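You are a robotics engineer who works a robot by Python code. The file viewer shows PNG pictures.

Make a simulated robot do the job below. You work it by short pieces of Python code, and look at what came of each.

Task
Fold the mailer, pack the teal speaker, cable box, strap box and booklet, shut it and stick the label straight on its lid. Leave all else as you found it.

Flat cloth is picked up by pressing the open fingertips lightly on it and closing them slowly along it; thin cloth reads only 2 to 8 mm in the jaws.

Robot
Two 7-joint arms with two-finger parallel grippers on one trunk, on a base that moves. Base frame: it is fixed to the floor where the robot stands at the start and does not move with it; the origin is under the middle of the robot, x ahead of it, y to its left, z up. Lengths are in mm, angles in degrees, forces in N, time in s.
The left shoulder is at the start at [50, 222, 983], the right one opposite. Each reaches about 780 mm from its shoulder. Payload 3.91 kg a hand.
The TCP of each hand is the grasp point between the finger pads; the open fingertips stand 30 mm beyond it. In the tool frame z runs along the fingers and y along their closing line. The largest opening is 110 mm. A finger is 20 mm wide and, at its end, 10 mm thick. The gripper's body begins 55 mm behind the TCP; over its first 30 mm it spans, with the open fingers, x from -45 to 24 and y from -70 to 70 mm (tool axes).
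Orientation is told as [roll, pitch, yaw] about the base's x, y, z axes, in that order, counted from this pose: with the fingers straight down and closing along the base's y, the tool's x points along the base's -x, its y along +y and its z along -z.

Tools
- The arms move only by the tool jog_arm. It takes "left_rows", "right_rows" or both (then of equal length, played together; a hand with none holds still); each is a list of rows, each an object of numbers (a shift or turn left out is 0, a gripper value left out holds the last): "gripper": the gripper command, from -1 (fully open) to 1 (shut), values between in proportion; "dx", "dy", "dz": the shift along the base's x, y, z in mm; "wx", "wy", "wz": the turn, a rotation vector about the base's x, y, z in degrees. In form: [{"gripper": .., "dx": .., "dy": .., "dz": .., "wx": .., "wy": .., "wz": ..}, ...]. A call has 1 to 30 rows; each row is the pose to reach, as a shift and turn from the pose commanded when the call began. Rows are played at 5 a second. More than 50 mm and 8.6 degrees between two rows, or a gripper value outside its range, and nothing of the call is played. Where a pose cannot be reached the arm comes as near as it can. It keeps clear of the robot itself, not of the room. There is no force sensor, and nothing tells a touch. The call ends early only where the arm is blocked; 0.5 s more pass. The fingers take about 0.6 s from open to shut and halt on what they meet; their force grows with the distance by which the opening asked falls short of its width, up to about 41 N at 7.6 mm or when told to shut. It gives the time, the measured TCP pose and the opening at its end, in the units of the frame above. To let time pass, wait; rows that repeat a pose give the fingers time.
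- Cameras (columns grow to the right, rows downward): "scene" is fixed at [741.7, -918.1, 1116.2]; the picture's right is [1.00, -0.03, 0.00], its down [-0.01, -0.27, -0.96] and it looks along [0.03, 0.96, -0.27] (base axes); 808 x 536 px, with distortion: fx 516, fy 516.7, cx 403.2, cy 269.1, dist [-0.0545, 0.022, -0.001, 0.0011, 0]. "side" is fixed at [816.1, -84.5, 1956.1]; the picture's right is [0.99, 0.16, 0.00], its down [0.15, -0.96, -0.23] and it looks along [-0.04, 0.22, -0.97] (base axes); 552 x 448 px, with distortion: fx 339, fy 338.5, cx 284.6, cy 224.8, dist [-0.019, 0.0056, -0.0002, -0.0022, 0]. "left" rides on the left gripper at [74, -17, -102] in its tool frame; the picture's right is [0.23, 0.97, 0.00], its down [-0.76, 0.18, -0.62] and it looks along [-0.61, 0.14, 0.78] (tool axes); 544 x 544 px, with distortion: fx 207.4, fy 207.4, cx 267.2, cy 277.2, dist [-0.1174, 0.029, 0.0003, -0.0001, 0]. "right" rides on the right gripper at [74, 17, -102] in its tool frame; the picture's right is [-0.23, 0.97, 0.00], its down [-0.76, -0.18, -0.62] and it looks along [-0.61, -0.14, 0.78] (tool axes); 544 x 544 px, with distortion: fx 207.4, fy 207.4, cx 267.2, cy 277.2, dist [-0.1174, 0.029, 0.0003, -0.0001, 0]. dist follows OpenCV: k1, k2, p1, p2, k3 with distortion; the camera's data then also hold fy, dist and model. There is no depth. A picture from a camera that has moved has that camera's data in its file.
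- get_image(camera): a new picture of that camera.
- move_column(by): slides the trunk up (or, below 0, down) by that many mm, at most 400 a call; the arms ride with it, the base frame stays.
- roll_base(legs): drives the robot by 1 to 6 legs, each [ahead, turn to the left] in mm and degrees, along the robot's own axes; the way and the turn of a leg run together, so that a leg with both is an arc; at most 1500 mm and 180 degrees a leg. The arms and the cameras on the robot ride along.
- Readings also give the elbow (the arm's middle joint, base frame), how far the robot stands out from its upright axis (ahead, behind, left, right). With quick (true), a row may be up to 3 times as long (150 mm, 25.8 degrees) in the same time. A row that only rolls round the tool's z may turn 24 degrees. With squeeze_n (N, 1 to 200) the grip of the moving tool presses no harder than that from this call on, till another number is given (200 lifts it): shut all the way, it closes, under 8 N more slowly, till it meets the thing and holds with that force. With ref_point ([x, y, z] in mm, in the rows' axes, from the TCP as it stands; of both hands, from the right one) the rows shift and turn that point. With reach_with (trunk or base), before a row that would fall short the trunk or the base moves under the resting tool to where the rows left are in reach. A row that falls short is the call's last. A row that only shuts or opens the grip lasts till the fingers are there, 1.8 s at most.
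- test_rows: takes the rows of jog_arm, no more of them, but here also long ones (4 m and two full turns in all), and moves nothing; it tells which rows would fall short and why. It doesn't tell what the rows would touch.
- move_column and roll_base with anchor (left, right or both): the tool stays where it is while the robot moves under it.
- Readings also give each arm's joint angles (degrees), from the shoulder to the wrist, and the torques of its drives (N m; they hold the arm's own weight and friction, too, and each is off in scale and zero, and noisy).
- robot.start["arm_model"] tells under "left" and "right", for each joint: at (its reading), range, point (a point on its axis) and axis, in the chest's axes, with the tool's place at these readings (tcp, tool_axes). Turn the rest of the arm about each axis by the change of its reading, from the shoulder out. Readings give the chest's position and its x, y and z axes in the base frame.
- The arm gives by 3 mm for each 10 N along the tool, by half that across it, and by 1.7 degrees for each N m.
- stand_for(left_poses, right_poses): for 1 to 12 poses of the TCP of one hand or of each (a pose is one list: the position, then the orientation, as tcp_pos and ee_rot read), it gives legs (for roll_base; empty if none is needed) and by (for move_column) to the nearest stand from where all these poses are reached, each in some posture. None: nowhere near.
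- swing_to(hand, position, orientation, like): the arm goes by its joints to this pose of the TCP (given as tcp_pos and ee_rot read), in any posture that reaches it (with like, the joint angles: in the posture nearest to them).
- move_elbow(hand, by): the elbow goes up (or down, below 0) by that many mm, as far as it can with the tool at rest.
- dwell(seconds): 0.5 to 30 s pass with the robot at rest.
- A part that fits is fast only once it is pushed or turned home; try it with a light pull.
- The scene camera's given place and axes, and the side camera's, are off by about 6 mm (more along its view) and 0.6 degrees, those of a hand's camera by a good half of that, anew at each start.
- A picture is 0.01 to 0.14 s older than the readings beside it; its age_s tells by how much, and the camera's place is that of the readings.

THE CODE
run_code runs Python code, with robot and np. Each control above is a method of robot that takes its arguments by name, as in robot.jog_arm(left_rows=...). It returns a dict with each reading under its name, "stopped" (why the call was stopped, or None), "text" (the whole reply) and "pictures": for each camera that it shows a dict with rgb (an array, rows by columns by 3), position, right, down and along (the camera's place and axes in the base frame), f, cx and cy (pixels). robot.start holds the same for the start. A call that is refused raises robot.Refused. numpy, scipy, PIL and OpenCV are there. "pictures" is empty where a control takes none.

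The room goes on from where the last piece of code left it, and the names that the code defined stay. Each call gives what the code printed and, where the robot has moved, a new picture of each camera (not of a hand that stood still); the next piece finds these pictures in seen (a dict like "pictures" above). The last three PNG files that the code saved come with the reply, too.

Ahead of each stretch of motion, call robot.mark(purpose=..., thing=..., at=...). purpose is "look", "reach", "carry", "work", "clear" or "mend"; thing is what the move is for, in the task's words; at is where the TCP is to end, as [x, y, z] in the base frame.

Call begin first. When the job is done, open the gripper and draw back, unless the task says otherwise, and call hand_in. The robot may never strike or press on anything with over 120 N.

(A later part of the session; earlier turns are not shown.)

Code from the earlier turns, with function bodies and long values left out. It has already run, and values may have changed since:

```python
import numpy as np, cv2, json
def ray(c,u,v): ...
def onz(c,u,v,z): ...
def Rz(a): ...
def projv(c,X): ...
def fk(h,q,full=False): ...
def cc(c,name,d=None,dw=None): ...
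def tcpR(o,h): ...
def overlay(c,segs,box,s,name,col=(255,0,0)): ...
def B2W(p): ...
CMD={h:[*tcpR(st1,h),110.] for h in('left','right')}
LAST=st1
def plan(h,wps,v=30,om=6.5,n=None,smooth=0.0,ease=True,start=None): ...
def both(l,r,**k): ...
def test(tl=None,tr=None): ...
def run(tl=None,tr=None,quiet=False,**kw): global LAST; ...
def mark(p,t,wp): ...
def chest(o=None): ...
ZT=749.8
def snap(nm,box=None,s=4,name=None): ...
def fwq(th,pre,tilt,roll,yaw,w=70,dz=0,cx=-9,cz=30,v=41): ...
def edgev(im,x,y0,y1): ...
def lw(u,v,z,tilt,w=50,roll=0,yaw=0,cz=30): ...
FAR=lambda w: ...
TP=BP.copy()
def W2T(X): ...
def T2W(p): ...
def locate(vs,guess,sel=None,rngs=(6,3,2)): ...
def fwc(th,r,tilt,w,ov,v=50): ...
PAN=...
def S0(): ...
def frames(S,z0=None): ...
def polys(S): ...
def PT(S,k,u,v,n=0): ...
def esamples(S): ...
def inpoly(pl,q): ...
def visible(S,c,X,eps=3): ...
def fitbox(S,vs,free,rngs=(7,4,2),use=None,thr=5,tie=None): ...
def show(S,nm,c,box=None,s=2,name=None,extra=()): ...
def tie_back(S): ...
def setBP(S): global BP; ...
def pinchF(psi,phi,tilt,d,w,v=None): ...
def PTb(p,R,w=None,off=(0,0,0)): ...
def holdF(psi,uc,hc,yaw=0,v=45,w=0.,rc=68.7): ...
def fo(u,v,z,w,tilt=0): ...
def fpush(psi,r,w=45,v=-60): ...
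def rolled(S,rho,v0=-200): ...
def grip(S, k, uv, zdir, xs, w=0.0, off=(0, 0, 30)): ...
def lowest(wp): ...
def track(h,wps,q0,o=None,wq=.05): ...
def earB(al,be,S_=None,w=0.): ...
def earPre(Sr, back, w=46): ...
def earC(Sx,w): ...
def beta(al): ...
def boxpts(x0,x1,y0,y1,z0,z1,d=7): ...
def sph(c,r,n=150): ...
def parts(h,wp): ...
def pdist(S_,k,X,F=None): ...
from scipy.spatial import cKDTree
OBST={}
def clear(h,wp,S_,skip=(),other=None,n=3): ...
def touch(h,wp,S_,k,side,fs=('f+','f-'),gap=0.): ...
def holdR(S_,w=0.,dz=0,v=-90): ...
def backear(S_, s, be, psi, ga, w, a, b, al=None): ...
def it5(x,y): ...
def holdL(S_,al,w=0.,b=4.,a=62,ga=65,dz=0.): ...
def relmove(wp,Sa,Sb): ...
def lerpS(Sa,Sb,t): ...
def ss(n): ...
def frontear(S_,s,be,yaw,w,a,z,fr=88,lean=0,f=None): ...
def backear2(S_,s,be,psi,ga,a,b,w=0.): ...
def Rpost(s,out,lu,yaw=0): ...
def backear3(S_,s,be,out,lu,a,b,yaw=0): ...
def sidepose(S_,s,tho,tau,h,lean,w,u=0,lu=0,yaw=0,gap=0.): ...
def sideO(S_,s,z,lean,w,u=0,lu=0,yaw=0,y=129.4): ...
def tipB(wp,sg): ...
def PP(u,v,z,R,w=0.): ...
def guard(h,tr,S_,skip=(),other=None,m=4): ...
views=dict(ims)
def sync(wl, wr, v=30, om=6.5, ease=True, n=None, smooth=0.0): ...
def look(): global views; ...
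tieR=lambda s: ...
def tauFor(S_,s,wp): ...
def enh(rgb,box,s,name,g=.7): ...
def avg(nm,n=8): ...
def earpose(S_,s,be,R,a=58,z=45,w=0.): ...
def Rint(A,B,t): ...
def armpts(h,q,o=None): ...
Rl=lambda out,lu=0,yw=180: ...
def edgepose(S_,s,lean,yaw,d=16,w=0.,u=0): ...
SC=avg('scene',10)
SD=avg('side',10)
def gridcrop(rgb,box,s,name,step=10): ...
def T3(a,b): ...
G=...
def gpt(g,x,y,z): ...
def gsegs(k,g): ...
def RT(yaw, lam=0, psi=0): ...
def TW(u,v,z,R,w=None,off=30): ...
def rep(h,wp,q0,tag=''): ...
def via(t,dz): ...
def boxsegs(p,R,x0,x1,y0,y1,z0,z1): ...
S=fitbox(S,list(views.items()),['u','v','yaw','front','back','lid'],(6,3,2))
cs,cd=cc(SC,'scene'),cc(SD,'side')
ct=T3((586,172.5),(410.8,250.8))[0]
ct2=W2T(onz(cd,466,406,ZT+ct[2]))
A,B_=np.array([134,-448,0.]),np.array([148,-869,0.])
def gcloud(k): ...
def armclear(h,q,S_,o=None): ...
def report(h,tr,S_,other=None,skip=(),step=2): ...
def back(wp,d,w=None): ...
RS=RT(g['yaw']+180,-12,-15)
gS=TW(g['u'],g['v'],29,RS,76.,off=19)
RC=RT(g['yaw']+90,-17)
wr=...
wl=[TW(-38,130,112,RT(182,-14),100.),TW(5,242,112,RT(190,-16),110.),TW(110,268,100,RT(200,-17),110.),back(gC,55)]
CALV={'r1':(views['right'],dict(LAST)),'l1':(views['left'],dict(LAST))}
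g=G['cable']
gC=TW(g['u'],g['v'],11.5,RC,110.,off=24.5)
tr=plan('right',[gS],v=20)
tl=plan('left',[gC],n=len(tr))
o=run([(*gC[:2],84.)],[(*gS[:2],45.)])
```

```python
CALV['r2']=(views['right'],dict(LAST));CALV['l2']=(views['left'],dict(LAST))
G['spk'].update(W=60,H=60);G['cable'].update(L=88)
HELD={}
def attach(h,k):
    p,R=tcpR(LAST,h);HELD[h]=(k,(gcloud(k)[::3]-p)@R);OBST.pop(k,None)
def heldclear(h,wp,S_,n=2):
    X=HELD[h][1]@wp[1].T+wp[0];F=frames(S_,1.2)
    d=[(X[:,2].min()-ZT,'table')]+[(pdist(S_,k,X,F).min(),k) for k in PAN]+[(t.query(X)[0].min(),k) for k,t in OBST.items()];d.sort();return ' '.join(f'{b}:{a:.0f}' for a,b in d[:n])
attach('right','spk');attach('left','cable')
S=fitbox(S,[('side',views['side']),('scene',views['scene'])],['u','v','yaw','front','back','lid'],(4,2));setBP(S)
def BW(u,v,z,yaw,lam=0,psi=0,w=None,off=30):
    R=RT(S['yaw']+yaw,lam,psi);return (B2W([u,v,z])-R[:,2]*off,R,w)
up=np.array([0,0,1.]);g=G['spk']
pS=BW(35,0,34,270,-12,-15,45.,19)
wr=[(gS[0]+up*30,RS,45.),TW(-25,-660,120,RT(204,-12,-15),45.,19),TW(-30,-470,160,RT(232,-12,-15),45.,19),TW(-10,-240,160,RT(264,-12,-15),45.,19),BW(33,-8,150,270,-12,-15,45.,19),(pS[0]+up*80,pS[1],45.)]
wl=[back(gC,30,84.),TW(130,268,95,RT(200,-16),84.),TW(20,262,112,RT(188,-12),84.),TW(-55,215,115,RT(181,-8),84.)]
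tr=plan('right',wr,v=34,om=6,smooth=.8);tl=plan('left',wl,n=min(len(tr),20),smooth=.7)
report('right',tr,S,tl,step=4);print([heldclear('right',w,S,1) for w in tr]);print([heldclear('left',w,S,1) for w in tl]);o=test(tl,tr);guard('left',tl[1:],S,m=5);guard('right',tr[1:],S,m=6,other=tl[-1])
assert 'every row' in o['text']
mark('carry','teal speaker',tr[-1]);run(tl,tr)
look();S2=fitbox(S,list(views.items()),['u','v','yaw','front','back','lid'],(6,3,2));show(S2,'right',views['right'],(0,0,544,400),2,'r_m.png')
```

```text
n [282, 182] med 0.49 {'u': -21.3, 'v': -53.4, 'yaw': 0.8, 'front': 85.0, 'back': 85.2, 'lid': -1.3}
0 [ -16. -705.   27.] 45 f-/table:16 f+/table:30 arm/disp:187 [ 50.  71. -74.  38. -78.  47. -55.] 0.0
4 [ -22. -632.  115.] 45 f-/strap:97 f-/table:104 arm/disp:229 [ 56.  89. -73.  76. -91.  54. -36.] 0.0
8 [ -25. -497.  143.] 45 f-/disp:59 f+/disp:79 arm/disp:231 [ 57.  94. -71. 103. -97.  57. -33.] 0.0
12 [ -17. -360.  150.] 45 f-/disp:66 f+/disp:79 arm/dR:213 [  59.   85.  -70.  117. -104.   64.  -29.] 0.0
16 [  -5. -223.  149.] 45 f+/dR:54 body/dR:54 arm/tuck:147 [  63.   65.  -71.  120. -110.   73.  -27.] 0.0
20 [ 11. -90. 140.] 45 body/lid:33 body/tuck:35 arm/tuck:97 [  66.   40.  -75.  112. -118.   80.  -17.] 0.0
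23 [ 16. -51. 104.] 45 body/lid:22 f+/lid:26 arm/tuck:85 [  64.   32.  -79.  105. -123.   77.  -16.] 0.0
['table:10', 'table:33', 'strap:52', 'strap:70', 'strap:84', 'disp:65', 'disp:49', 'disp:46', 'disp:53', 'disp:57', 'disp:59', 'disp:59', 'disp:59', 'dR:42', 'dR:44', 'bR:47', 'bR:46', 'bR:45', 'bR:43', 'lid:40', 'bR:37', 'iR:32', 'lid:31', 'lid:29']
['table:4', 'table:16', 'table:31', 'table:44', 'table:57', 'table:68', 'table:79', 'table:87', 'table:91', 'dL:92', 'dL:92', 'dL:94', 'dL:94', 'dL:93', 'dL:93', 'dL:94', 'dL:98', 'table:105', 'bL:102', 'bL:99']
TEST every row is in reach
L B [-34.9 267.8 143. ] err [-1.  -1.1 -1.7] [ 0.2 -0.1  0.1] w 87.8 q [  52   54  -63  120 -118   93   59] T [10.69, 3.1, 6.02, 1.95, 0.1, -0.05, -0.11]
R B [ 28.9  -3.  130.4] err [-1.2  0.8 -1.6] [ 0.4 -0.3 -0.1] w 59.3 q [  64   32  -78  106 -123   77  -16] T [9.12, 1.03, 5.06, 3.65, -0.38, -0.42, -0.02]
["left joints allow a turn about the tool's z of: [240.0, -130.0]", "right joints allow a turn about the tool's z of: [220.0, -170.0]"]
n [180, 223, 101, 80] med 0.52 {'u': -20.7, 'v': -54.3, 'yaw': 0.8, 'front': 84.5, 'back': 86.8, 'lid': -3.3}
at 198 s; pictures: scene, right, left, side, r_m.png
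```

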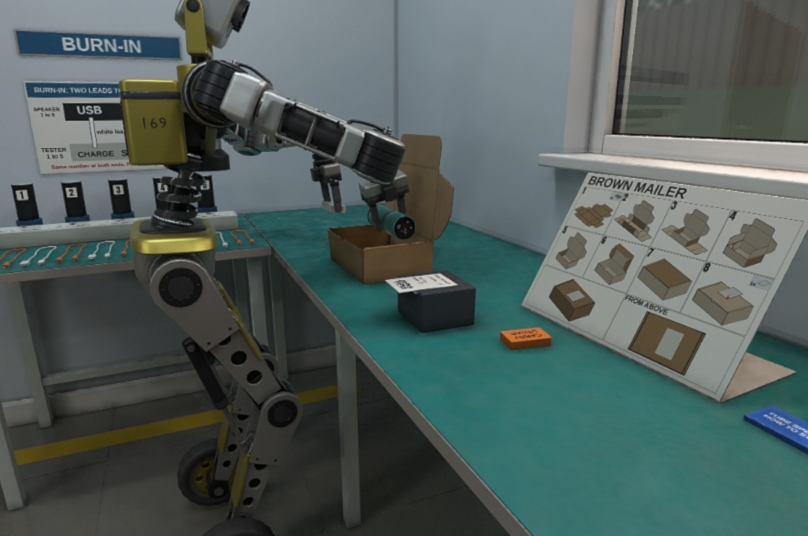

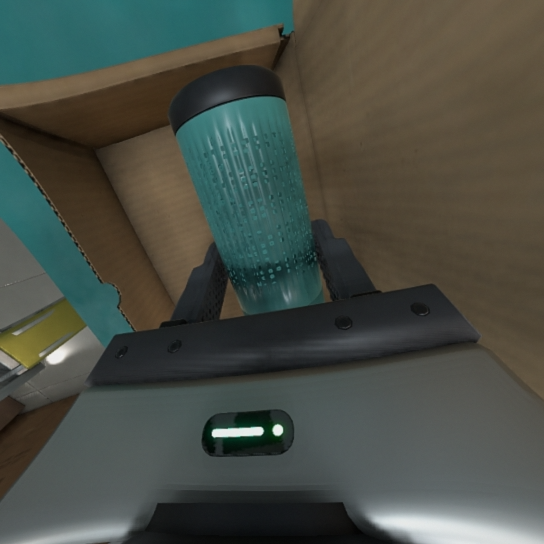

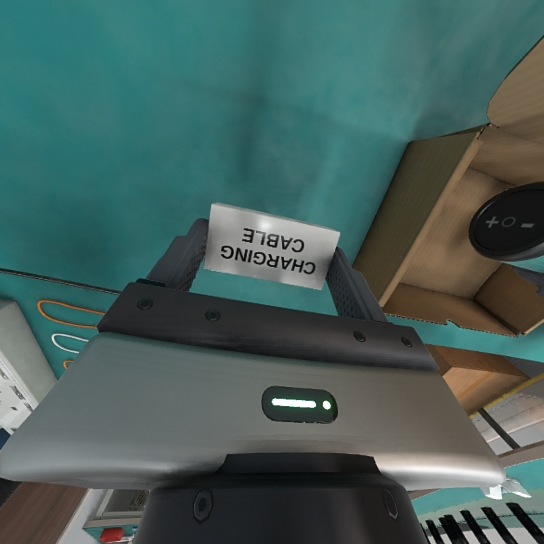

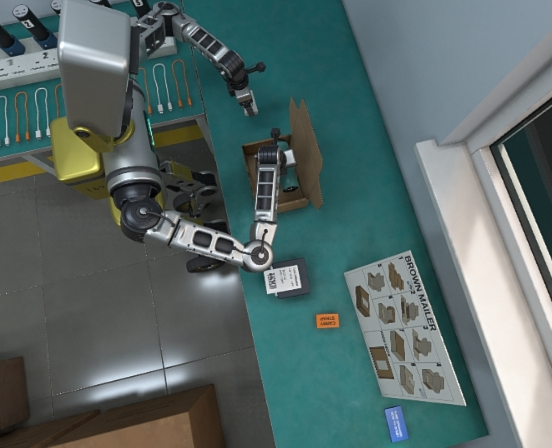

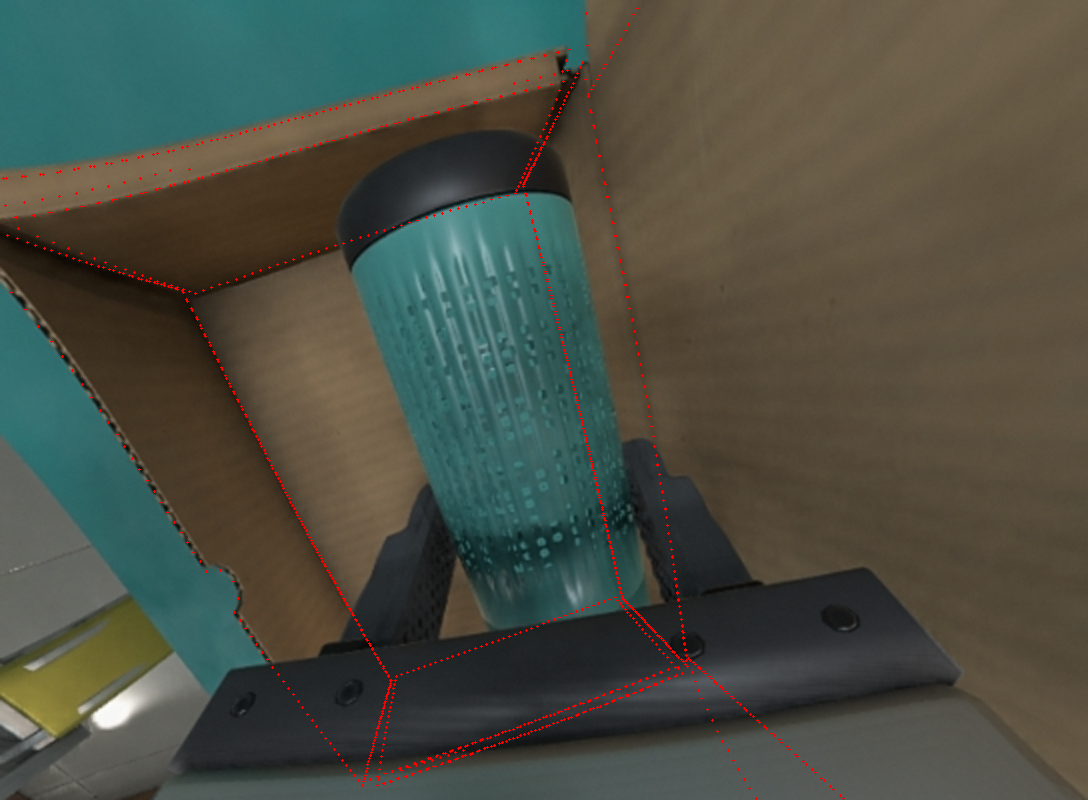

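```python
S.update(u=-21.0,v=-53.8);setBP(S)
pS=BW(35,0,31.2,270,-12,-15,45.,19)
tr=plan('right',[pS],v=20);print(clear('right',(*pS[:2],68.),S,n=3))
mark('carry','teal speaker',pS);o=run(None,tr)
mark('clear','teal speaker',back(pS,90));run(None,[(*pS[:2],68.)])
G['spk'].update(zip(('u','v'),W2T(B2W([35,0,0]))[:2]),yaw=S['yaw']+90);OBST['spk']=cKDTree(gcloud('spk')+[0,0,2.7]);HELD.pop('right')
g=G['strap'];RP=RT(g['yaw']+180,-8);gP=TW(g['u']-1.5,g['v'],9,RP,66.,off=25)
wr=[back(pS,45,68.),BW(8,-22,118,270,-11,-10,68.),TW(-25,-220,135,RT(256,-9,-4),66.),TW(-15,-420,140,RT(212,-8),66.),TW(12,-560,115,RT(175,-8),66.),back(gP,55)]
tr=plan('right',wr,v=34,om=7,smooth=.6)
pC=BW(-38,45,16.5,180,-10,0,84.,24.5)
tl=plan('left',[BW(-36,130,118,180,-9,0,84.),BW(-46,48,112,180,-10,0,84.),(pC[0]+up*70,pC[1],84.)],v=24,smooth=.6);tl=[tuple(CMD['left'])]*7+tl
report('right',tr,S,tl,step=3);print([heldclear('left',w,S,1) for w in tl[7:]]);o=test(tl,tr);guard('left',tl,S,m=8,other=tr);print(clear('left',pC,S,n=4),heldclear('left',pC,S,3))
assert 'every row' in o['text']
mark('reach','strap box',tr[-1]);run(tl,tr)
look();overlay(cc(views['right'],'right'),gsegs('strap',G['strap']),(60,0,480,380),3,'r_o.png');show(S,'left',views['left'],(0,0,544,400),2,'l_m.png')
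```

```text
f-/floor:5 f+/back:8 f-/table:8
L B [-35.3 268.3 143. ] err [-1.  -0.9 -1.7] [ 0.2 -0.1  0.2] w 87.8 q [  52   54  -63  120 -118   93   59] T [10.62, 2.8, 6.11, 1.87, 0.07, -0.06, -0.11]
R B [29.3 -3.  49.4] err [-0.8  0.8  0.2] [ 0.3 -0.3 -0.1] w 59.3 q [  56   30  -83   98 -131   67  -18] T [8.63, -0.63, 4.49, 3.94, -0.18, -0.46, -0.01]
["right joints allow a turn about the tool's z of: [220.0, -190.0]"]
L B [-35.5 268.3 143. ] err [-1.1 -1.  -1.7] [ 0.2 -0.1  0.2] w 87.8 q [  52   54  -63  120 -118   93   59] T [10.55, 2.81, 6.06, 1.93, 0.11, -0.03, -0.11]
R B [29.4 -2.6 49.4] err [-0.7  1.2  0.2] [ 0.1 -0.2 -0.1] w 68.7 q [  56   30  -83   98 -131   67  -18] T [7.95, 1.29, 4.14, 3.86, -0.14, -0.33, -0.02]
["right joints allow a turn about the tool's z of: [220.0, -190.0]"]
0 [ 15. -53.  29.] 68 f+/spk:3 f-/spk:4 arm/lid:79 [  57.   31.  -82.   99. -130.   68.  -17.] 0.0
3 [-10. -80. 109.] 68 body/lid:41 f+/lid:42 arm/tuck:98 [  64.   38.  -77.  111. -117.   80.  -18.] 0.0
6 [ -21. -173.  129.] 67 f-/iR:38 f-/bR:38 arm/tuck:107 [  64.   53.  -73.  116. -108.   82.  -19.] 0.0
9 [ -22. -271.  136.] 66 body/dR:67 cam/dR:72 arm/dR:151 [  63.   68.  -70.  114. -101.   80.  -18.] 0.0
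12 [ -18. -366.  139.] 66 f+/disp:64 f-/disp:65 arm/dR:191 [ 61.  78. -68. 107. -97.  77. -14.] 0.0
15 [  -8. -454.  134.] 66 f-/disp:58 f+/disp:58 arm/disp:229 [ 60.  81. -68.  94. -94.  75.  -9.] 0.0
18 [   7. -533.  120.] 66 f-/disp:44 f+/disp:88 arm/disp:222 [ 60.  79. -68.  78. -93.  73.  -2.] 0.0
21 [  24. -588.   66.] 66 f+/strap:51 f-/disp:51 arm/disp:181 [ 57.  70. -69.  56. -93.  67.  -3.] 0.0
22 [  25. -592.   59.] 66 f-/strap:44 f+/strap:44 arm/disp:179 [ 57.  69. -69.  54. -93.  67.  -4.] 0.0
['bL:94', 'bL:77', 'oL:56', 'oL:36', 'oL:23', 'oL:23', 'bL:23', 'bL:22', 'bL:20', 'iL:22', 'bL:27', 'iL:29', 'iL:30']
TEST every row is in reach
body/front:3 f+/floor:7 f-/floor:7 body/iL:9 floor:-0 table:2 spk:22
L B [-40.9  44.2 110. ] err [ 1.3 -0.8 -0.6] [-0. -0.  0.] w 87.8 q [  58   13  -79  103 -130   98   82] T [12.75, -1.3, 5.95, 2.71, 0.05, 0.01, -0.12]
R B [  35.5 -537.3   86.3] err [ 0.8  0.5 -1.9] [ 0.1  0.1 -0. ] w 66.9 q [ 57  68 -70  53 -92  67  -4] T [6.5, 11.04, 3.44, 1.15, -0.05, -0.19, -0.04]
["left joints allow a turn about the tool's z of: [270.0, -110.0]", "right joints allow a turn about the tool's z of: [170.0, -160.0]"]
at 206 s; pictures: scene, right, left, side, r_o.png, l_m.png
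```

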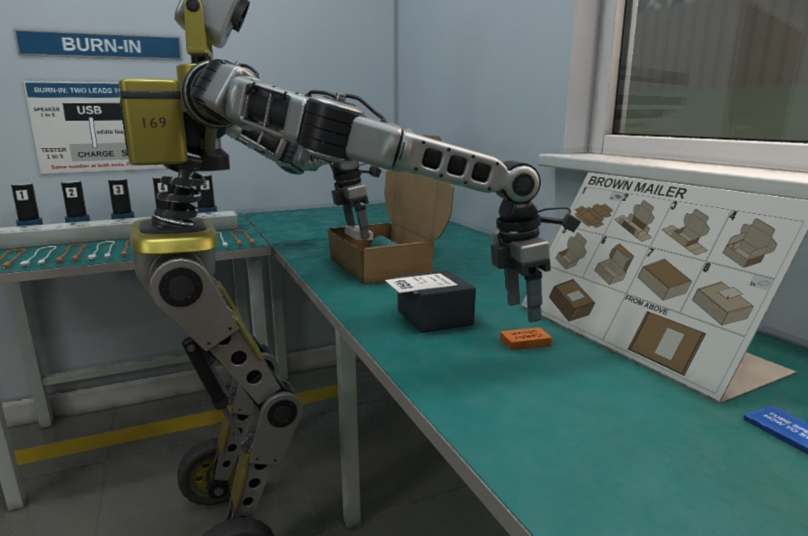

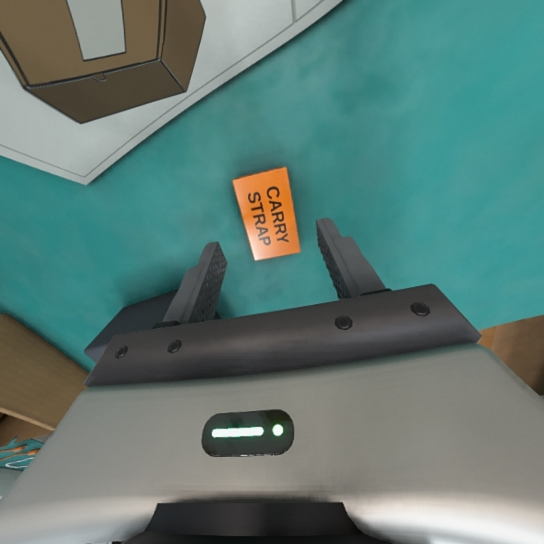

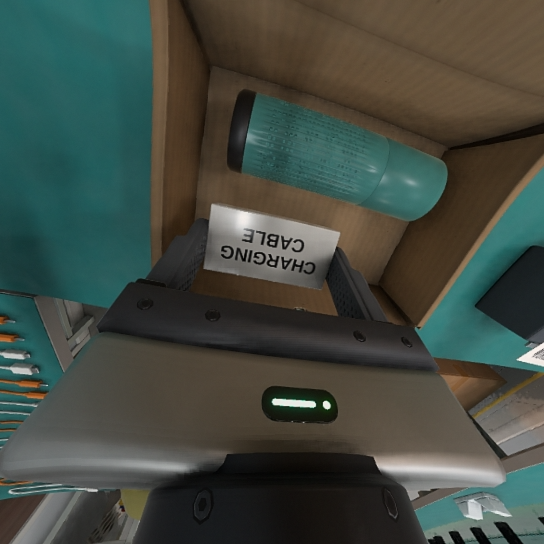

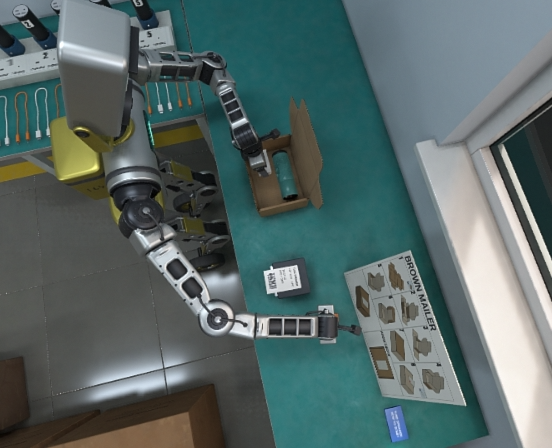

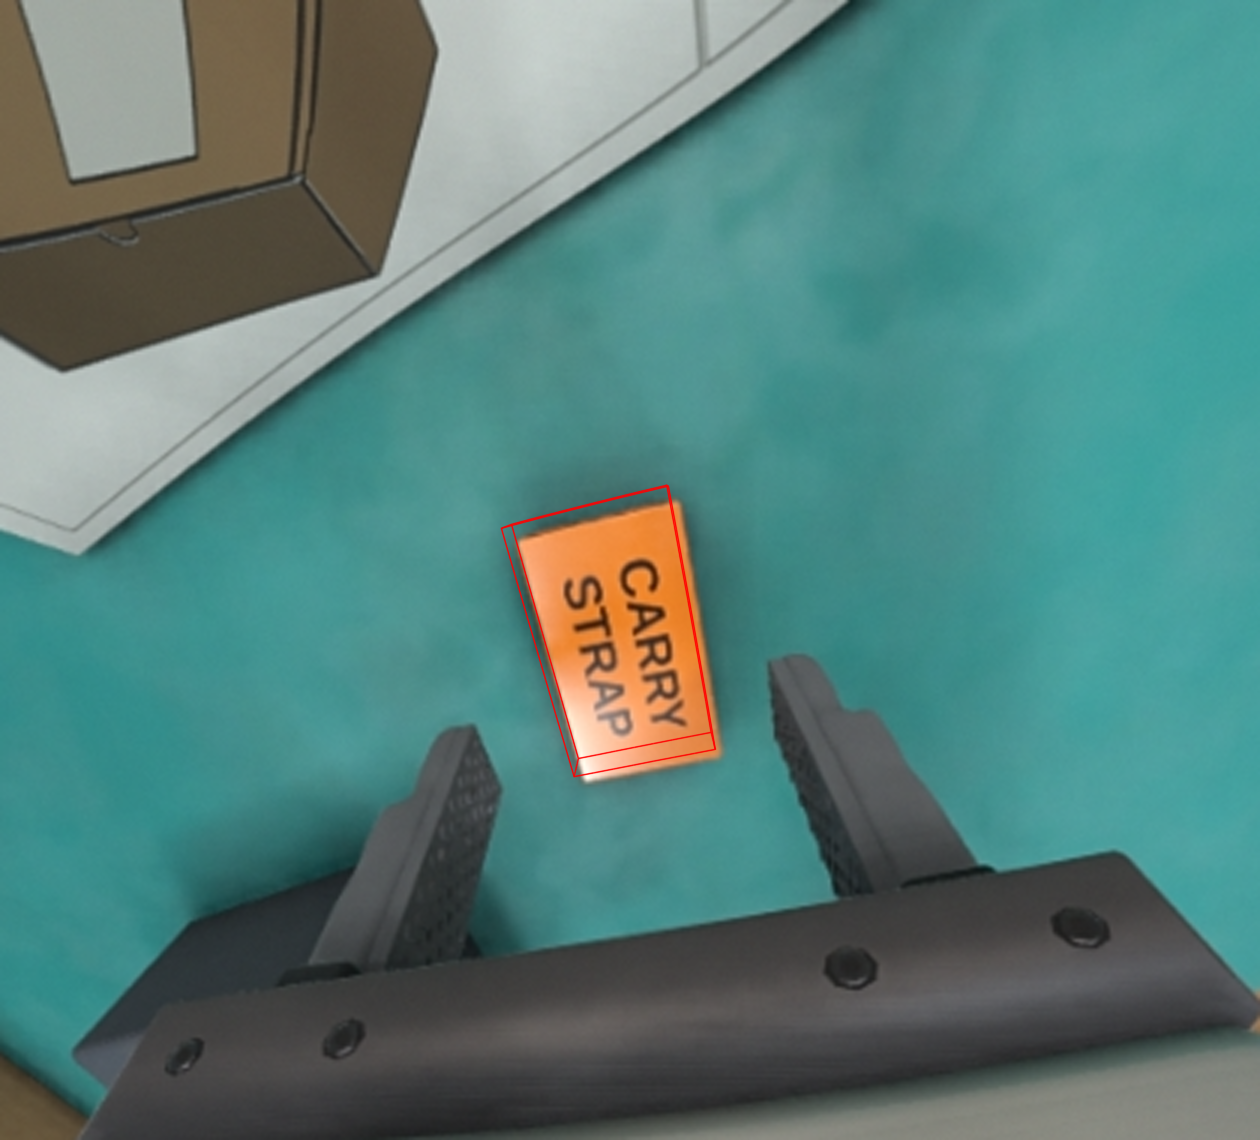

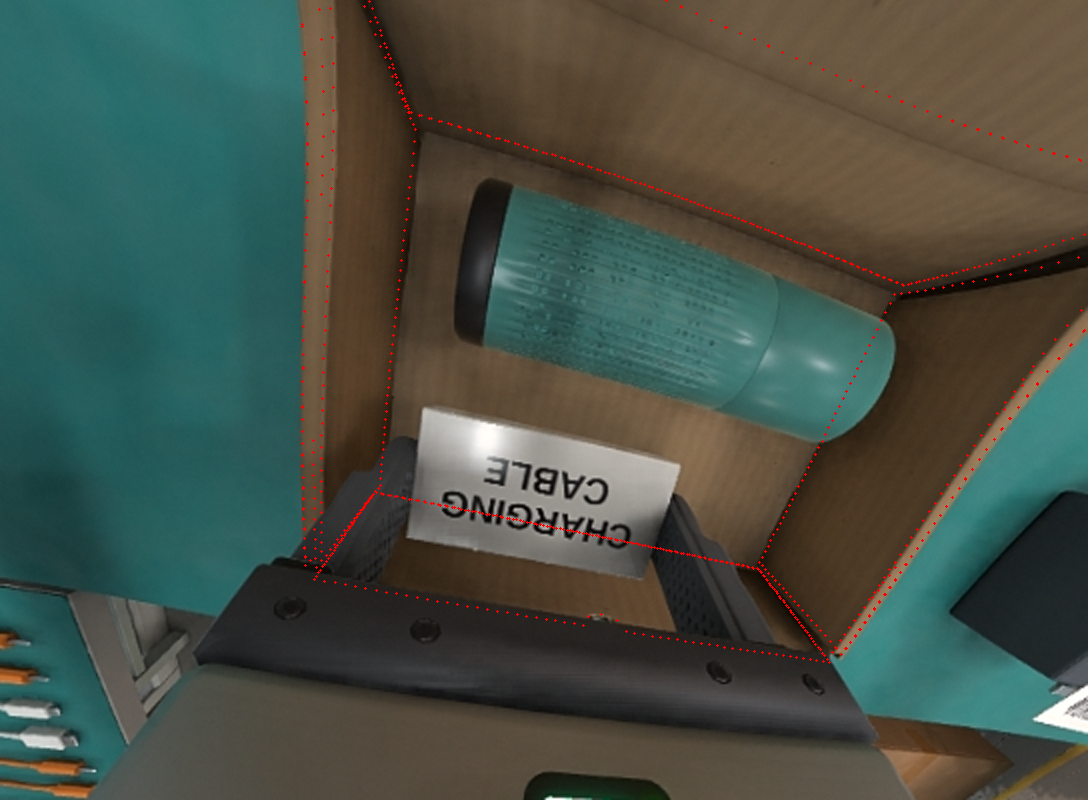

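```python
CALV['r3']=(views['right'],dict(LAST));CALV['l3']=(views['left'],dict(LAST));S_l3=dict(S)
pC=BW(-38,45,17,180,-9,0,84.,24.5)
tl,tr=both([pC],[gP],v=20)
mark('carry','cable box',pC);run(tl,tr)
mark('reach','strap box',gP);o=run([(*pC[:2],97.)],[(*gP[:2],39.)])
assert 41<o['right_gripper_width']<48
look();CALV['r4']=(views['right'],dict(LAST));G0={k:dict(v) for k,v in G.items()}
G['cable'].update(zip(('u','v'),W2T(B2W([-38,45,0]))[:2]),yaw=S['yaw']+90);OBST['cable']=cKDTree(gcloud('cable')+[0,0,2.7]);HELD.pop('left')
attach('right','strap')
pP=BW(-41,-47,12.3,270,-7,0,39.,25)
wr=[back(gP,30,39.),TW(20,-570,110,RT(174,-8),39.),TW(-15,-420,135,RT(212,-8),39.),TW(-55,-220,130,RT(258,-7),39.),BW(-41,-52,115,270,-7,0,39.),(pP[0]+up*68,pP[1],39.)]
tr=plan('right',wr,v=34,om=7,smooth=.6)
trvL=TW(-125,190,165,RT(180,-4),80.)
tl=plan('left',[BW(-44,45,60,180,-9,0,97.),BW(-52,55,118,180,-8,0,92.),trvL],v=24,smooth=.6)
report('right',tr,S,tl,step=4);report('left',tl,S,tr,step=4);print([heldclear('right',w,S,1) for w in tr]);o=test(tl,tr);print(clear('right',(*pP[:2],51.),S,n=4),heldclear('right',pP,S,3))
assert 'every row' in o['text']
mark('carry','strap box',tr[-1]);run(tl,tr)
look();overlay(cc(views['right'],'right'),gsegs('cable',G['cable'])+gsegs('spk',G['spk']),(0,0,544,380),2,'r_o.png');
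```

```text
L B [-42.   43.4  39.9] err [-0.2 -1.6 -1.3] [ 0.  -0.3  0. ] w 87.8 q [  52   13  -84   95 -136   89   79] T [11.0, -1.29, 4.93, 2.85, 0.05, -0.12, -0.08]
R B [  41.9 -539.    33.2] err [-0.2  0.4 -0.6] [ 0.1  0.1 -0. ] w 66.9 q [ 54  60 -70  40 -90  61 -10] T [6.77, 11.01, 2.79, 0.99, 0.0, -0.24, -0.05]
["left joints allow a turn about the tool's z of: [270.0, -110.0]", "right joints allow a turn about the tool's z of: [180.0, -160.0]"]
L B [-42.2  43.1  39.7] err [-0.3 -1.9 -1.5] [ 0.2 -0.1 -0.1] w 96.8 q [  52   12  -83   95 -136   89   79] T [12.47, -1.31, 5.84, 3.29, 0.12, 0.06, -0.06]
R B [  41.7 -539.    33.2] err [-0.4  0.4 -0.6] [ 0.1 -0.  -0. ] w 43.3 q [ 54  60 -70  40 -90  61 -10] T [7.04, 10.6, 2.82, 0.85, 0.04, -0.13, -0.05]
["left joints allow a turn about the tool's z of: [270.0, -110.0]", "right joints allow a turn about the tool's z of: [180.0, -160.0]"]
0 [  32. -593.   12.] 39 f+/table:11 f-/table:11 arm/disp:137 [ 54.  62. -70.  43. -91.  62.  -9.] 0.0
4 [  15. -549.  112.] 39 f-/disp:48 f+/disp:87 arm/disp:211 [ 60.  76. -69.  72. -94.  73.  -3.] 0.0
8 [ -10. -441.  131.] 39 f-/disp:56 f+/disp:56 arm/disp:226 [ 60.  81. -69.  96. -94.  74. -10.] 0.0
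12 [ -34. -322.  133.] 39 f+/disp:60 f-/disp:74 arm/dR:165 [ 61.  74. -70. 112. -98.  79. -16.] 0.0
16 [ -56. -200.  127.] 39 f-/oR:43 f-/bR:43 arm/tuck:125 [  64.   58.  -73.  119. -102.   85.  -20.] 0.0
20 [ -61. -102.   83.] 39 f-/front:22 f+/spk:38 arm/tuck:105 [  62.   40.  -79.  112. -111.   84.  -19.] 0.0
21 [ -61. -101.   75.] 39 f-/front:21 f+/spk:32 arm/tuck:109 [  61.   39.  -80.  112. -111.   83.  -19.] 0.0
0 [-60.  -9.  17.] 97 f+/cable:5 f-/cable:5 arm/oL:105 [  53.   13.  -83.   96. -135.   90.   79.] 0.0
4 [-72.  -1. 104.] 93 f-/iL:20 f-/bL:20 arm/tuck:145 [  59.   15.  -76.  107. -127.  102.   83.] 0.0
8 [-95.  78. 137.] 87 f+/front:52 f+/iL:60 arm/tuck:170 [  59.   29.  -70.  122. -119.  105.   81.] 0.0
12 [-119.  168.  159.] 81 f+/oL:86 f+/bL:87 arm/tuck:215 [  57.   49.  -63.  133. -110.  104.   74.] 0.0
14 [-125.  190.  165.] 80 f+/oL:104 f+/bL:105 arm/tuck:230 [  56.   54.  -61.  135. -107.  102.   71.] 0.0
['table:9', 'table:33', 'disp:64', 'disp:58', 'disp:50', 'disp:42', 'disp:45', 'disp:49', 'disp:54', 'disp:57', 'disp:56', 'disp:56', 'disp:55', 'disp:63', 'oR:54', 'oR:41', 'iR:38', 'iR:34', 'iR:30', 'iR:33', 'front:29', 'front:28']
TEST every row is in reach
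f+/floor:4 f-/floor:4 f-/front:4 body/front:4 floor:1 table:3 cable:9
L B [-102.3  246.3  194.9] err [ 0.3  1.  -0. ] [ 0.2 -0.  -0. ] w 79.8 q [  64   56  -69  135 -105   98   72] T [9.56, 2.25, 5.47, 1.0, 0.16, 0.0, -0.12]
R B [-41.9 -50.4 105.2] err [-0.9 -0.3  0.1] [ 0.3 -0.  -0.2] w 43.3 q [  60   40  -79  112 -112   84  -19] T [7.37, 2.18, 4.13, 3.46, 0.04, -0.22, -0.06]
["left joints allow a turn about the tool's z of: [240.0, -100.0]", "right joints allow a turn about the tool's z of: [210.0, -160.0]"]
at 214 s; pictures: scene, right, left, side, r_o.png
```

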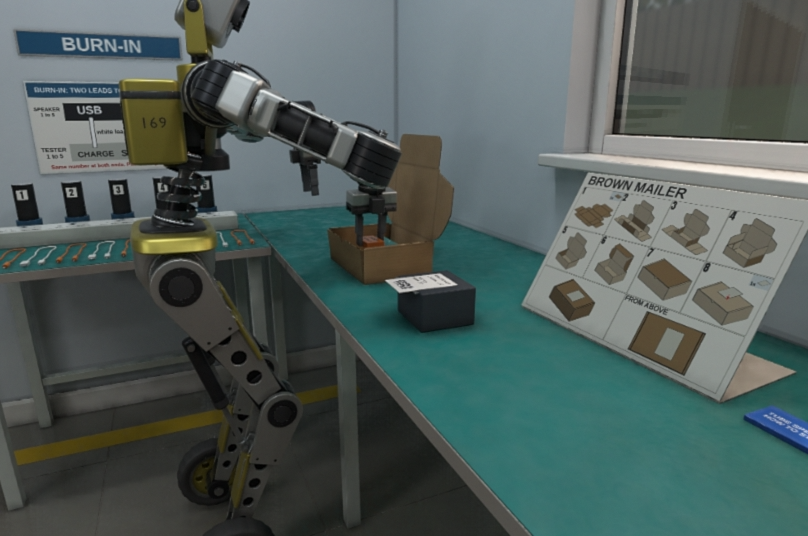

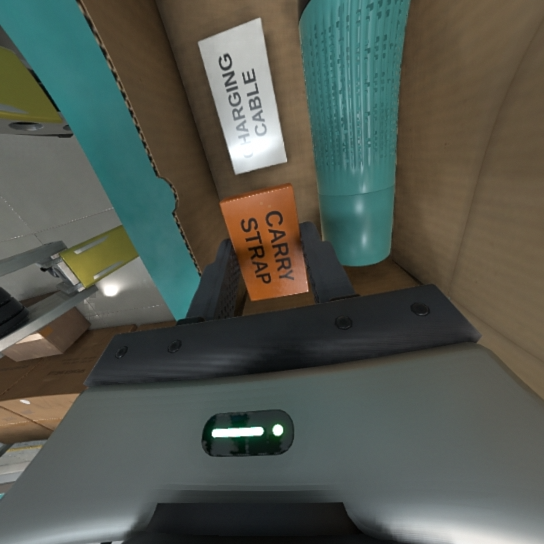

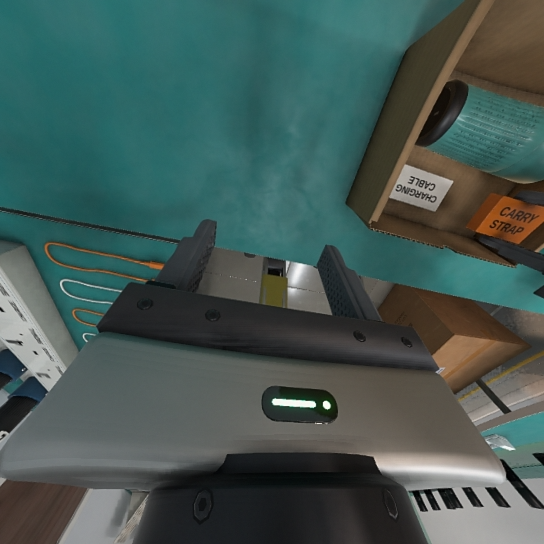

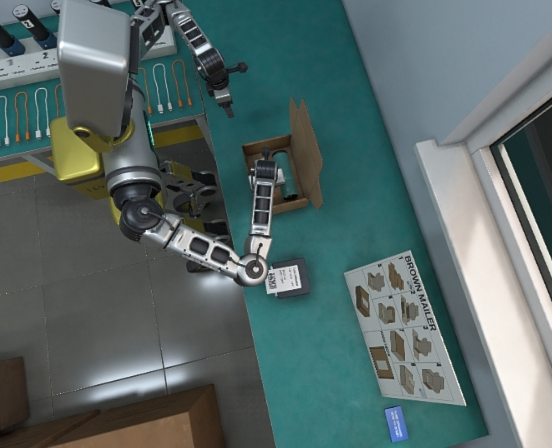

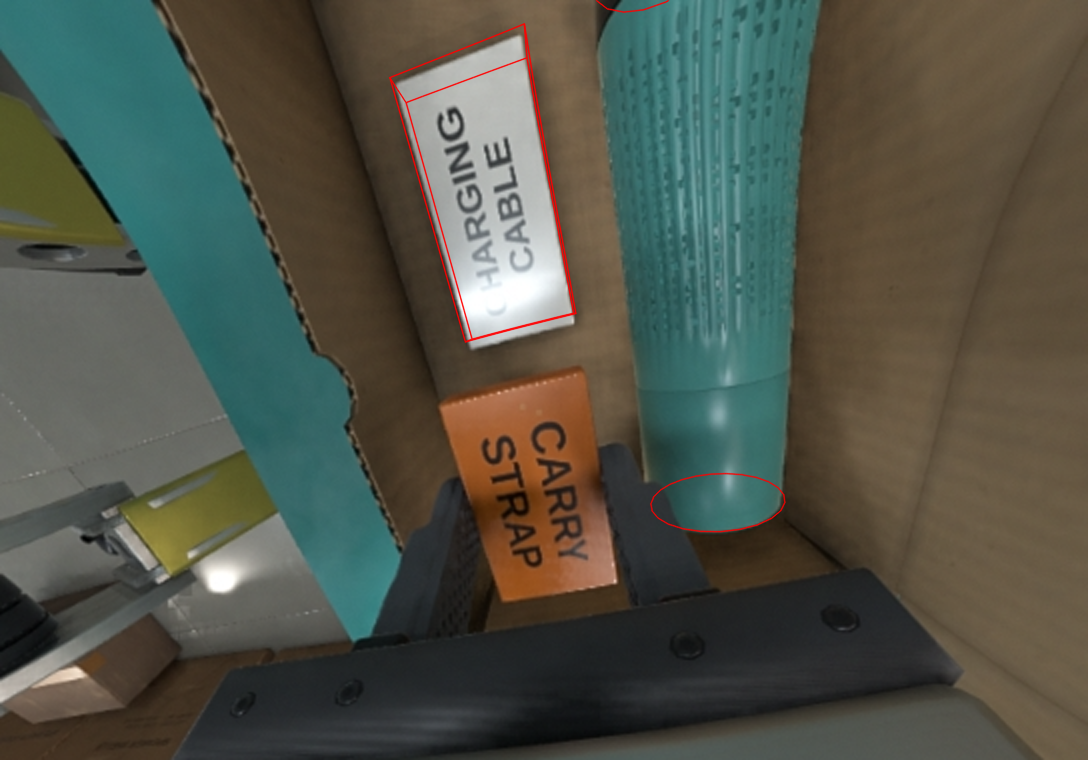

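```python
pP=BW(-40,-48,12.3,270,-7,0,39.,25)
mark('carry','strap box',pP);run(None,plan('right',[pP],v=20))
mark('clear','strap box',pP);run(None,[(*pP[:2],49.)])
G['strap'].update(zip(('u','v'),W2T(B2W([-40.5,-47,0]))[:2]),yaw=S['yaw']+90);OBST['strap']=cKDTree(gcloud('strap')+[0,0,2.7]);HELD.pop('right')
def flapgrip(S_,s,phi,be,cam,w=0.,gam=8,ss=117,d=50,bk=None):
    n='L' if s>0 else 'R';b=S_['back'] if bk is None else bk;Sx={**S_,'back':b,'lid':90-b+phi,'dL':be,'dR':be};g=np.radians(gam)
    for xs in(1,-1):
        wp=grip(Sx,'d'+n,(169.5+ss,s*(117+d)),(-np.cos(g),-s*np.sin(g)),xs,w);R,_=frames(Sx)['d'+n]
        if (wp[1][:,0]@R[:,1])*s*cam>0: return wp,Sx
def tuckgrip(S_,e,t,cam,w=0.,dd=48,ins=20,gam=0,s=-1,bk=90):
    Sx={**S_,'back':bk,'lid':180-bk-e,'dL':90,'dR':90,'tuck':t};g=np.radians(gam)
    for xs in(1,-1):
        wp=grip(Sx,'tuck',(338+dd,s*(113-ins)),(-np.sin(g),-s*np.cos(g)),xs,w);R,_=frames(Sx)['tuck']
        if (wp[1][:,0]@R[:,0])*cam>0: return wp,Sx
Y1=[(-6,0),(0,30),(6,60),(14,88),(24,96),(34,96),(44,95)]
for h,s in(('right',-1),('left',1)):
  for cam in(1,-1):
    for br,q0 in(('q6>0',[80,50,-90,60,-110,80,0]),('q6<0',[80,50,-90,60,70,-80,0])):
        W=[flapgrip(S,s,ph,be,cam) for ph,be in Y1];Q=track(h,[w[0] for w in W],q0)
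        print(h,cam,br,[(q.astype(int).tolist(),e) for q,e in(Q[0],Q[3],Q[-1])],'maxerr',max(e for q,e in Q))
    print('   ',[clear(h,w,Sx,('dL','dR'),None,1) for w,Sx in W])
```

```text
L B [-102.3  246.4  195. ] err [0.2 1.1 0.1] [ 0.2 -0.  -0. ] w 79.8 q [  64   56  -70  135 -105   98   72] T [9.58, 1.89, 5.49, 0.98, 0.13, -0.02, -0.11]
R B [-39.5 -51.   36.6] err [ 0.5  0.1 -0.5] [ 0.4  0.2 -0. ] w 43.3 q [  55   38  -84  104 -118   75  -22] T [6.49, 1.9, 3.46, 2.97, 0.02, -0.28, -0.09]
["right joints allow a turn about the tool's z of: [230.0, -160.0]"]
L B [-102.3  246.5  194.9] err [ 0.3  1.2 -0. ] [ 0.2 -0.  -0. ] w 79.8 q [  64   56  -69  135 -105   98   72] T [9.8, 1.85, 5.57, 1.02, 0.14, 0.02, -0.11]
R B [-39.8 -50.6  36.2] err [ 0.2  0.4 -0.9] [-0.1  0.  -0.1] w 48.9 q [  55   37  -84  104 -118   75  -22] T [7.09, 1.71, 4.07, 3.4, 0.12, -0.2, -0.09]
["right joints allow a turn about the tool's z of: [230.0, -160.0]"]
right 1 q6>0 [([86, 39, -83, 72, -84, 94, 124], np.float64(0.1)), ([121, 48, -146, 103, -39, 32, 171], np.float64(137.3)), ([102, 32, -146, 141, 10, -85, 140], np.float64(0.1))] maxerr 152.7
right 1 q6<0 [([84, 39, -80, 72, 93, -95, -55], np.float64(0.1)), ([73, 51, -77, 125, 61, -89, 70], np.float64(0.1)), ([53, 54, -94, 141, -2, -88, 98], np.float64(0.0))] maxerr 0.1
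    ['body/tuck:20', 'body/tuck:19', 'body/tuck:18', 'body/tuck:16', 'body/tuck:13', 'body/tuck:13', 'body/tuck:14']
right -1 q6>0 [([84, 39, -80, 72, -87, 95, -55], np.float64(0.1)), ([73, 51, -77, 125, -119, 89, 70], np.float64(0.1)), ([105, 27, -146, 140, -163, 85, 143], np.float64(11.5))] maxerr 11.5
right -1 q6<0 [([86, 39, -83, 72, 96, -94, 124], np.float64(0.1)), ([121, 48, -146, 103, 141, -32, 171], np.float64(137.3)), ([-19, -3, -14, 141, 163, 71, 13], np.float64(0.5))] maxerr 152.7
    ['cam/tuck:5', 'cam/tuck:8', 'cam/tuck:11', 'cam/tuck:13', 'cam/tuck:13', 'cam/tuck:13', 'cam/tuck:13']
left 1 q6>0 [([86, 23, -82, 67, -86, 93, 134], np.float64(0.1)), ([132, 6, -141, 115, 90, -37, 97], np.float64(0.4)), ([111, -6, -143, 130, 35, -80, 161], np.float64(0.0))] maxerr 68.8
left 1 q6<0 [([84, 23, -80, 67, 92, -94, -46], np.float64(0.1)), ([74, 28, -79, 115, 57, -96, 79], np.float64(0.0)), ([63, 26, -102, 130, 6, -102, 106], np.float64(0.0))] maxerr 0.1
    ['body/tuck:20', 'body/tuck:19', 'body/tuck:18', 'body/tuck:16', 'body/tuck:13', 'body/tuck:13', 'body/tuck:14']
left -1 q6>0 [([84, 23, -80, 67, -88, 94, -46], np.float64(0.1)), ([74, 28, -79, 115, -123, 96, 79], np.float64(0.0)), ([81, 20, -118, 130, -163, 99, 124], np.float64(0.1))] maxerr 0.1
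left -1 q6<0 [([86, 23, -82, 67, 94, -93, 134], np.float64(0.1)), ([121, 25, -146, 106, 163, -13, 171], np.float64(137.6)), ([7, 13, -52, 130, 153, 91, 51], np.float64(0.0))] maxerr 137.6
    ['cam/tuck:3', 'cam/tuck:8', 'cam/tuck:11', 'cam/tuck:13', 'cam/tuck:13', 'cam/tuck:13', 'cam/tuck:13']
at 216 s; pictures: scene, right, side
```

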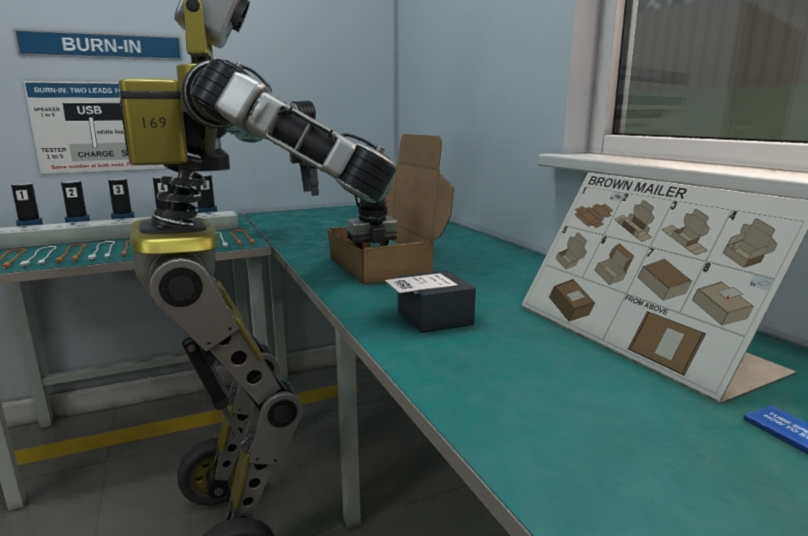

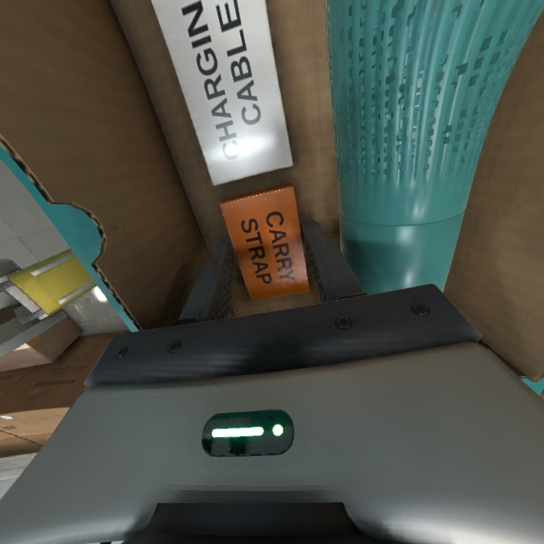

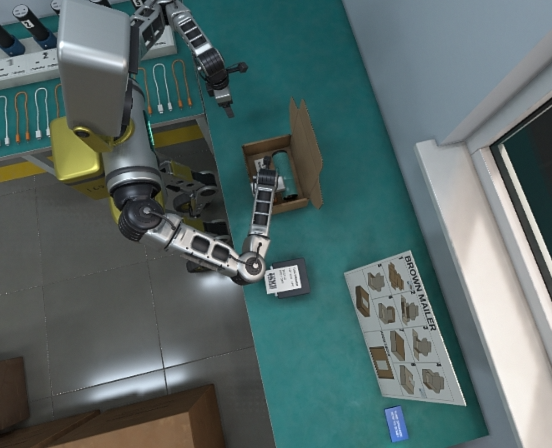

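```python
cs,cd=cc(SC,'scene'),cc(SD,'side')
b0=onz(cd,213,384,0);print('carton h',min((np.hypot(*(np.array(projv(cd,np.array([b0+[0,0,z]]))).ravel()-[188,411])),z) for z in range(100,1200,10)))
print('cam T',W2T(cs['position']).round(),'robot',W2T([*LAST['robot x, y, heading'][:2],0]).round(),LAST['robot x, y, heading'][2]-TP[2])
print('left knee disc',[W2T(onz(cd,207,191,z)).round() for z in(350,400,450)]);print('right knee scene',[W2T(np.array(cs['position'])+ray(cs,283,415)*d).round() for d in(1150,1250,1350)])
for cam in(1,-1):
  for q0 in([50,60,-90,90,60,-60,0],[50,60,-90,90,-120,60,0]):
    W=[tuckgrip(S,e,t,cam) for e,t in((46,0),(44,30),(40,65),(34,100))];Q=track('right',[w[0] for w in W],q0)
    print('tuck',cam,[(q.astype(int).tolist(),float(e)) for q,e in(Q[0],Q[-1])])
  print('   ',[clear('right',w,Sx,('tuck',),None,2) for w,Sx in W])
def RH(yaw,pitch,up=1): # tool along T-yaw, pitched down; closing line upright; up=1: camera on the left
    z=Rz(yaw)@np.array([np.cos(np.radians(pitch)),0,-np.sin(np.radians(pitch))]);x=Rz(yaw)@np.array([0,up,0.]);return Rz(TP[2])@np.c_[x,np.cross(z,x),z]
for upv in(1,-1):
  for q0 in([30,40,-60,110,0,-60,0],[30,40,-60,110,-120,60,0]):
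    for tag,wp in(('take',TW(-120,-422,73,RH(0,0,upv))),('put',TW(-58,-54,100,RH(0,12,upv)))): rep('right',wp,q0,f'{tag} {upv}')
```

```text
carton h (np.float64(0.9805215982366328), 480)
cam T [ -492. -1241.   367.] robot [-439.   -5. -750.] 2.161900853121246
left knee disc [array([-339.,  117., -400.]), array([-331.,   97., -350.]), array([-324.,   78., -300.])]
right knee scene [array([-328., -273., -233.]), array([-313., -189., -285.]), array([-299., -105., -338.])]
tuck 1 [([20, 70, -42, 107, 163, -59, 31], 0.2), ([2, 49, -23, 93, 141, -72, -80], 0.0)]
tuck 1 [([1, 32, 6, 107, -58, 85, -116], 0.2), ([6, 5, 24, 121, -86, 114, -171], 181.7)]
    ['f+/lid:37 f-/lid:37', 'f+/lid:37 f-/lid:37', 'f-/dR:19 f+/dR:30', 'f-/dR:-0 body/disp:5']
tuck -1 [([1, 32, 6, 107, 122, -85, -116], 0.2), ([6, 5, 24, 121, 94, -114, -171], 181.7)]
tuck -1 [([39, 74, -66, 107, -7, 58, 22], 0.1), ([16, 60, -49, 93, -21, 64, -94], 0.0)]
    ['f+/lid:37 f-/lid:37', 'f+/lid:37 f-/lid:37', 'f+/dR:19 f-/dR:30', 'f+/dR:-0 body/disp:5']
take 1 right [-54.  37.  10. 103.  42.  38.  87.] 0.1 d 397.0 elbow [-558. -419.  262.] wrist [-340. -422.   73.]
put 1 right [ -6.  19. -60. 117. -69. -66. 167.] 0.1 d 342.0 elbow [-402. -312.  130.] wrist [-273.  -54.  146.]
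take 1 right [ 110.  145. -146.  118. -163.  -17.  -59.] 83.8 d 336.0 elbow [-598. -416.  319.] wrist [-351. -462.  176.]
put 1 right [  84.   -8. -146.  118. -163.  114.   65.] 21.0 d 338.0 elbow [ -99. -167.  368.] wrist [-262.  -42.  165.]
take -1 right [  5.  80. -88. 103. -86. -84.  66.] 0.0 d 396.0 elbow [-370. -518.  344.] wrist [-340. -422.   73.]
put -1 right [ 17.  26. -83. 117. -58. -87.  -3.] 0.0 d 342.0 elbow [-299. -342.  154.] wrist [-273.  -54.  146.]
take -1 right [-16.  79. -64. 103. -89. -80.  66.] 0.0 d 397.0 elbow [-390. -518.  341.] wrist [-340. -422.   73.]
put -1 right [-35. -12. -28. 117. -86. -23. -27.] 0.1 d 342.0 elbow [-540. -161.  170.] wrist [-273.  -54.  146.]
at 216 s; pictures: none, as the robot has not moved
```

```python
def swingsim(h,q0,q1,S_,other=None,o=None):
    cp,cR=chest(o);W=[]
    for t in np.linspace(0,1,11):
        q=np.array(q0)*(1-t)+np.array(q1)*t;p,R=fk(h,q);wp=(cp+cR@p,cR@R,50.);W.append(wp)
    a,b=W[0][0],W[-1][0]
    for wp in W:
        s=np.clip((wp[0]-a)@(b-a)/((b-a)@(b-a)),0,1);print(W2T(wp[0]).round(),'dev',np.linalg.norm(wp[0]-a-s*(b-a)).round(),clear(h,wp,S_,(),other,2))
w1=TW(-100,-190,150,RT(262,-5),49.);q1=rep('right',w1,LAST['right_joint angles'])
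for tgt in(TW(-70,-240,260,RT(85,0),30.),TW(-40,-230,300,RT(85,0),30.)):
    q2=rep('right',tgt,[70,60,-75,115,75,-90,-20]);swingsim('right',q1,q2,S,CMD['left'])
```

```text
right [  66.   60.  -74.  129. -101.   89.  -13.] 0.0 d 288.0 elbow [-223. -471.  354.] wrist [-103. -209.  369.]
 right [  82.   61.  -67.  121.   95. -105.  -23.] 0.0 d 323.0 elbow [-218. -475.  401.] wrist [ -70. -240.  480.]
[-100. -193.  180.] dev 0.0 f+/oR:65 f+/bR:65
[-121. -116.  217.] dev 88.0 f+/front:96 f+/iR:112
[-122.  -58.  285.] dev 168.0 body/tuck:132 body/lid:141
[-93. -31. 363.] dev 222.0 body/tuck:122 f-/other:132
[-40. -36. 425.] dev 247.0 body/tuck:104 f+/tuck:125
[ 22. -66. 451.] dev 254.0 body/tuck:85 f+/tuck:101
[  72. -109.  436.] dev 242.0 body/tuck:67 f+/tuck:67
[  89. -152.  390.] dev 208.0 f+/tuck:18 body/tuck:78
[  66. -186.  335.] dev 153.0 f-/tuck:18 f+/tuck:25
[   7. -213.  296.] dev 82.0 f-/tuck:58 f-/dR:61
[ -70. -240.  290.] dev 0.0 body/tuck:116 f-/dR:128
 right [  87.   54.  -66.  112.   97. -111.  -25.] 0.0 d 362.0 elbow [-190. -454.  416.] wrist [ -40. -230.  520.]
[-100. -193.  180.] dev 0.0 f+/oR:65 f+/bR:65
[-115. -112.  220.] dev 90.0 f+/front:101 f-/front:114
[-109.  -53.  294.] dev 167.0 body/tuck:121 body/lid:134
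[-74. -26. 378.] dev 212.0 body/tuck:108 f-/other:131
[-15. -34. 445.] dev 228.0 body/tuck:97 f+/tuck:118
[ 51. -69. 475.] dev 235.0 body/tuck:86 f+/tuck:108
[ 102. -114.  462.] dev 226.0 body/tuck:67 f+/tuck:86
[ 120. -155.  417.] dev 197.0 f+/tuck:49 body/tuck:64
[  96. -186.  366.] dev 147.0 f+/tuck:4 f-/tuck:57
[  36. -207.  331.] dev 80.0 f-/tuck:39 f+/tuck:72
[ -40. -230.  330.] dev 0.0 body/tuck:104 f-/tuck:112
at 216 s; pictures: none, as the robot has not moved
```

```python
wr=[back(pP,50,49.),BW(-46,-66,115,269,-6,0,49.),TW(-95,-195,150,RT(265,-3),49.)]
wl=[TW(-112,70,165,RT(180,-4),76.)]
tr=plan('right',wr,v=28,smooth=.5);tl=plan('left',wl,n=len(tr))
report('right',tr,S,tl,step=3);report('left',tl,S,tr,step=4);o=test(tl,tr);assert 'every row' in o['text']
mark('clear','strap box',tr[-1]);o=run(tl,tr);print(o['stands out'],W2T(o['left_elbow']).round(),W2T(o['right_elbow']).round())
```

```text
0 [ -60. -103.   14.] 49 f-/strap:2 f+/strap:3 arm/lid:99 [  56.   38.  -84.  105. -117.   76.  -22.] 0.0
3 [ -64. -115.   90.] 49 f-/front:15 f+/spk:41 arm/tuck:110 [  63.   42.  -79.  114. -110.   85.  -19.] 0.0
6 [ -86. -171.  139.] 49 f+/oR:53 f+/bR:53 arm/tuck:140 [  66.   53.  -75.  124. -103.   90.  -16.] 0.0
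8 [ -95. -195.  150.] 49 f+/oR:65 f+/bR:65 arm/tuck:154 [  67.   58.  -74.  127. -101.   91.  -16.] 0.0
0 [-125.  186.  165.] 80 f+/oL:102 f+/bL:102 arm/tuck:224 [  64.   55.  -70.  134. -105.   98.   73.] 0.0
4 [-118.  121.  165.] 78 f+/oL:80 f+/front:80 arm/tuck:198 [  66.   40.  -73.  130. -107.  102.   83.] 0.0
8 [-112.   70.  165.] 76 f+/front:80 f+/iL:87 arm/tuck:184 [  68.   29.  -75.  124. -108.  104.   88.] 0.0
TEST every row is in reach
L B [-92.9 125.7 193.7] err [-1.6  0.6 -1.2] [ 0.1 -0.2 -0. ] w 76.4 q [  71   30  -78  124 -107  101   89] T [11.98, 0.47, 5.89, 1.3, 0.09, 0.04, -0.1]
R B [ -76.5 -141.1  179.2] err [-0.3  0.6 -0.8] [0.2 0.2 0.3] w 48.9 q [  66   58  -74  127 -101   91  -17] T [6.43, 2.25, 3.79, 1.78, 0.09, 0.03, -0.1]
["left joints allow a turn about the tool's z of: [260.0, -90.0]", "right joints allow a turn about the tool's z of: [190.0, -150.0]"]
[423.0, 293.0, 414.0, 529.0] [-152.  352.  336.] [-218. -471.  351.]
at 218 s; pictures: scene, right, left, side
```

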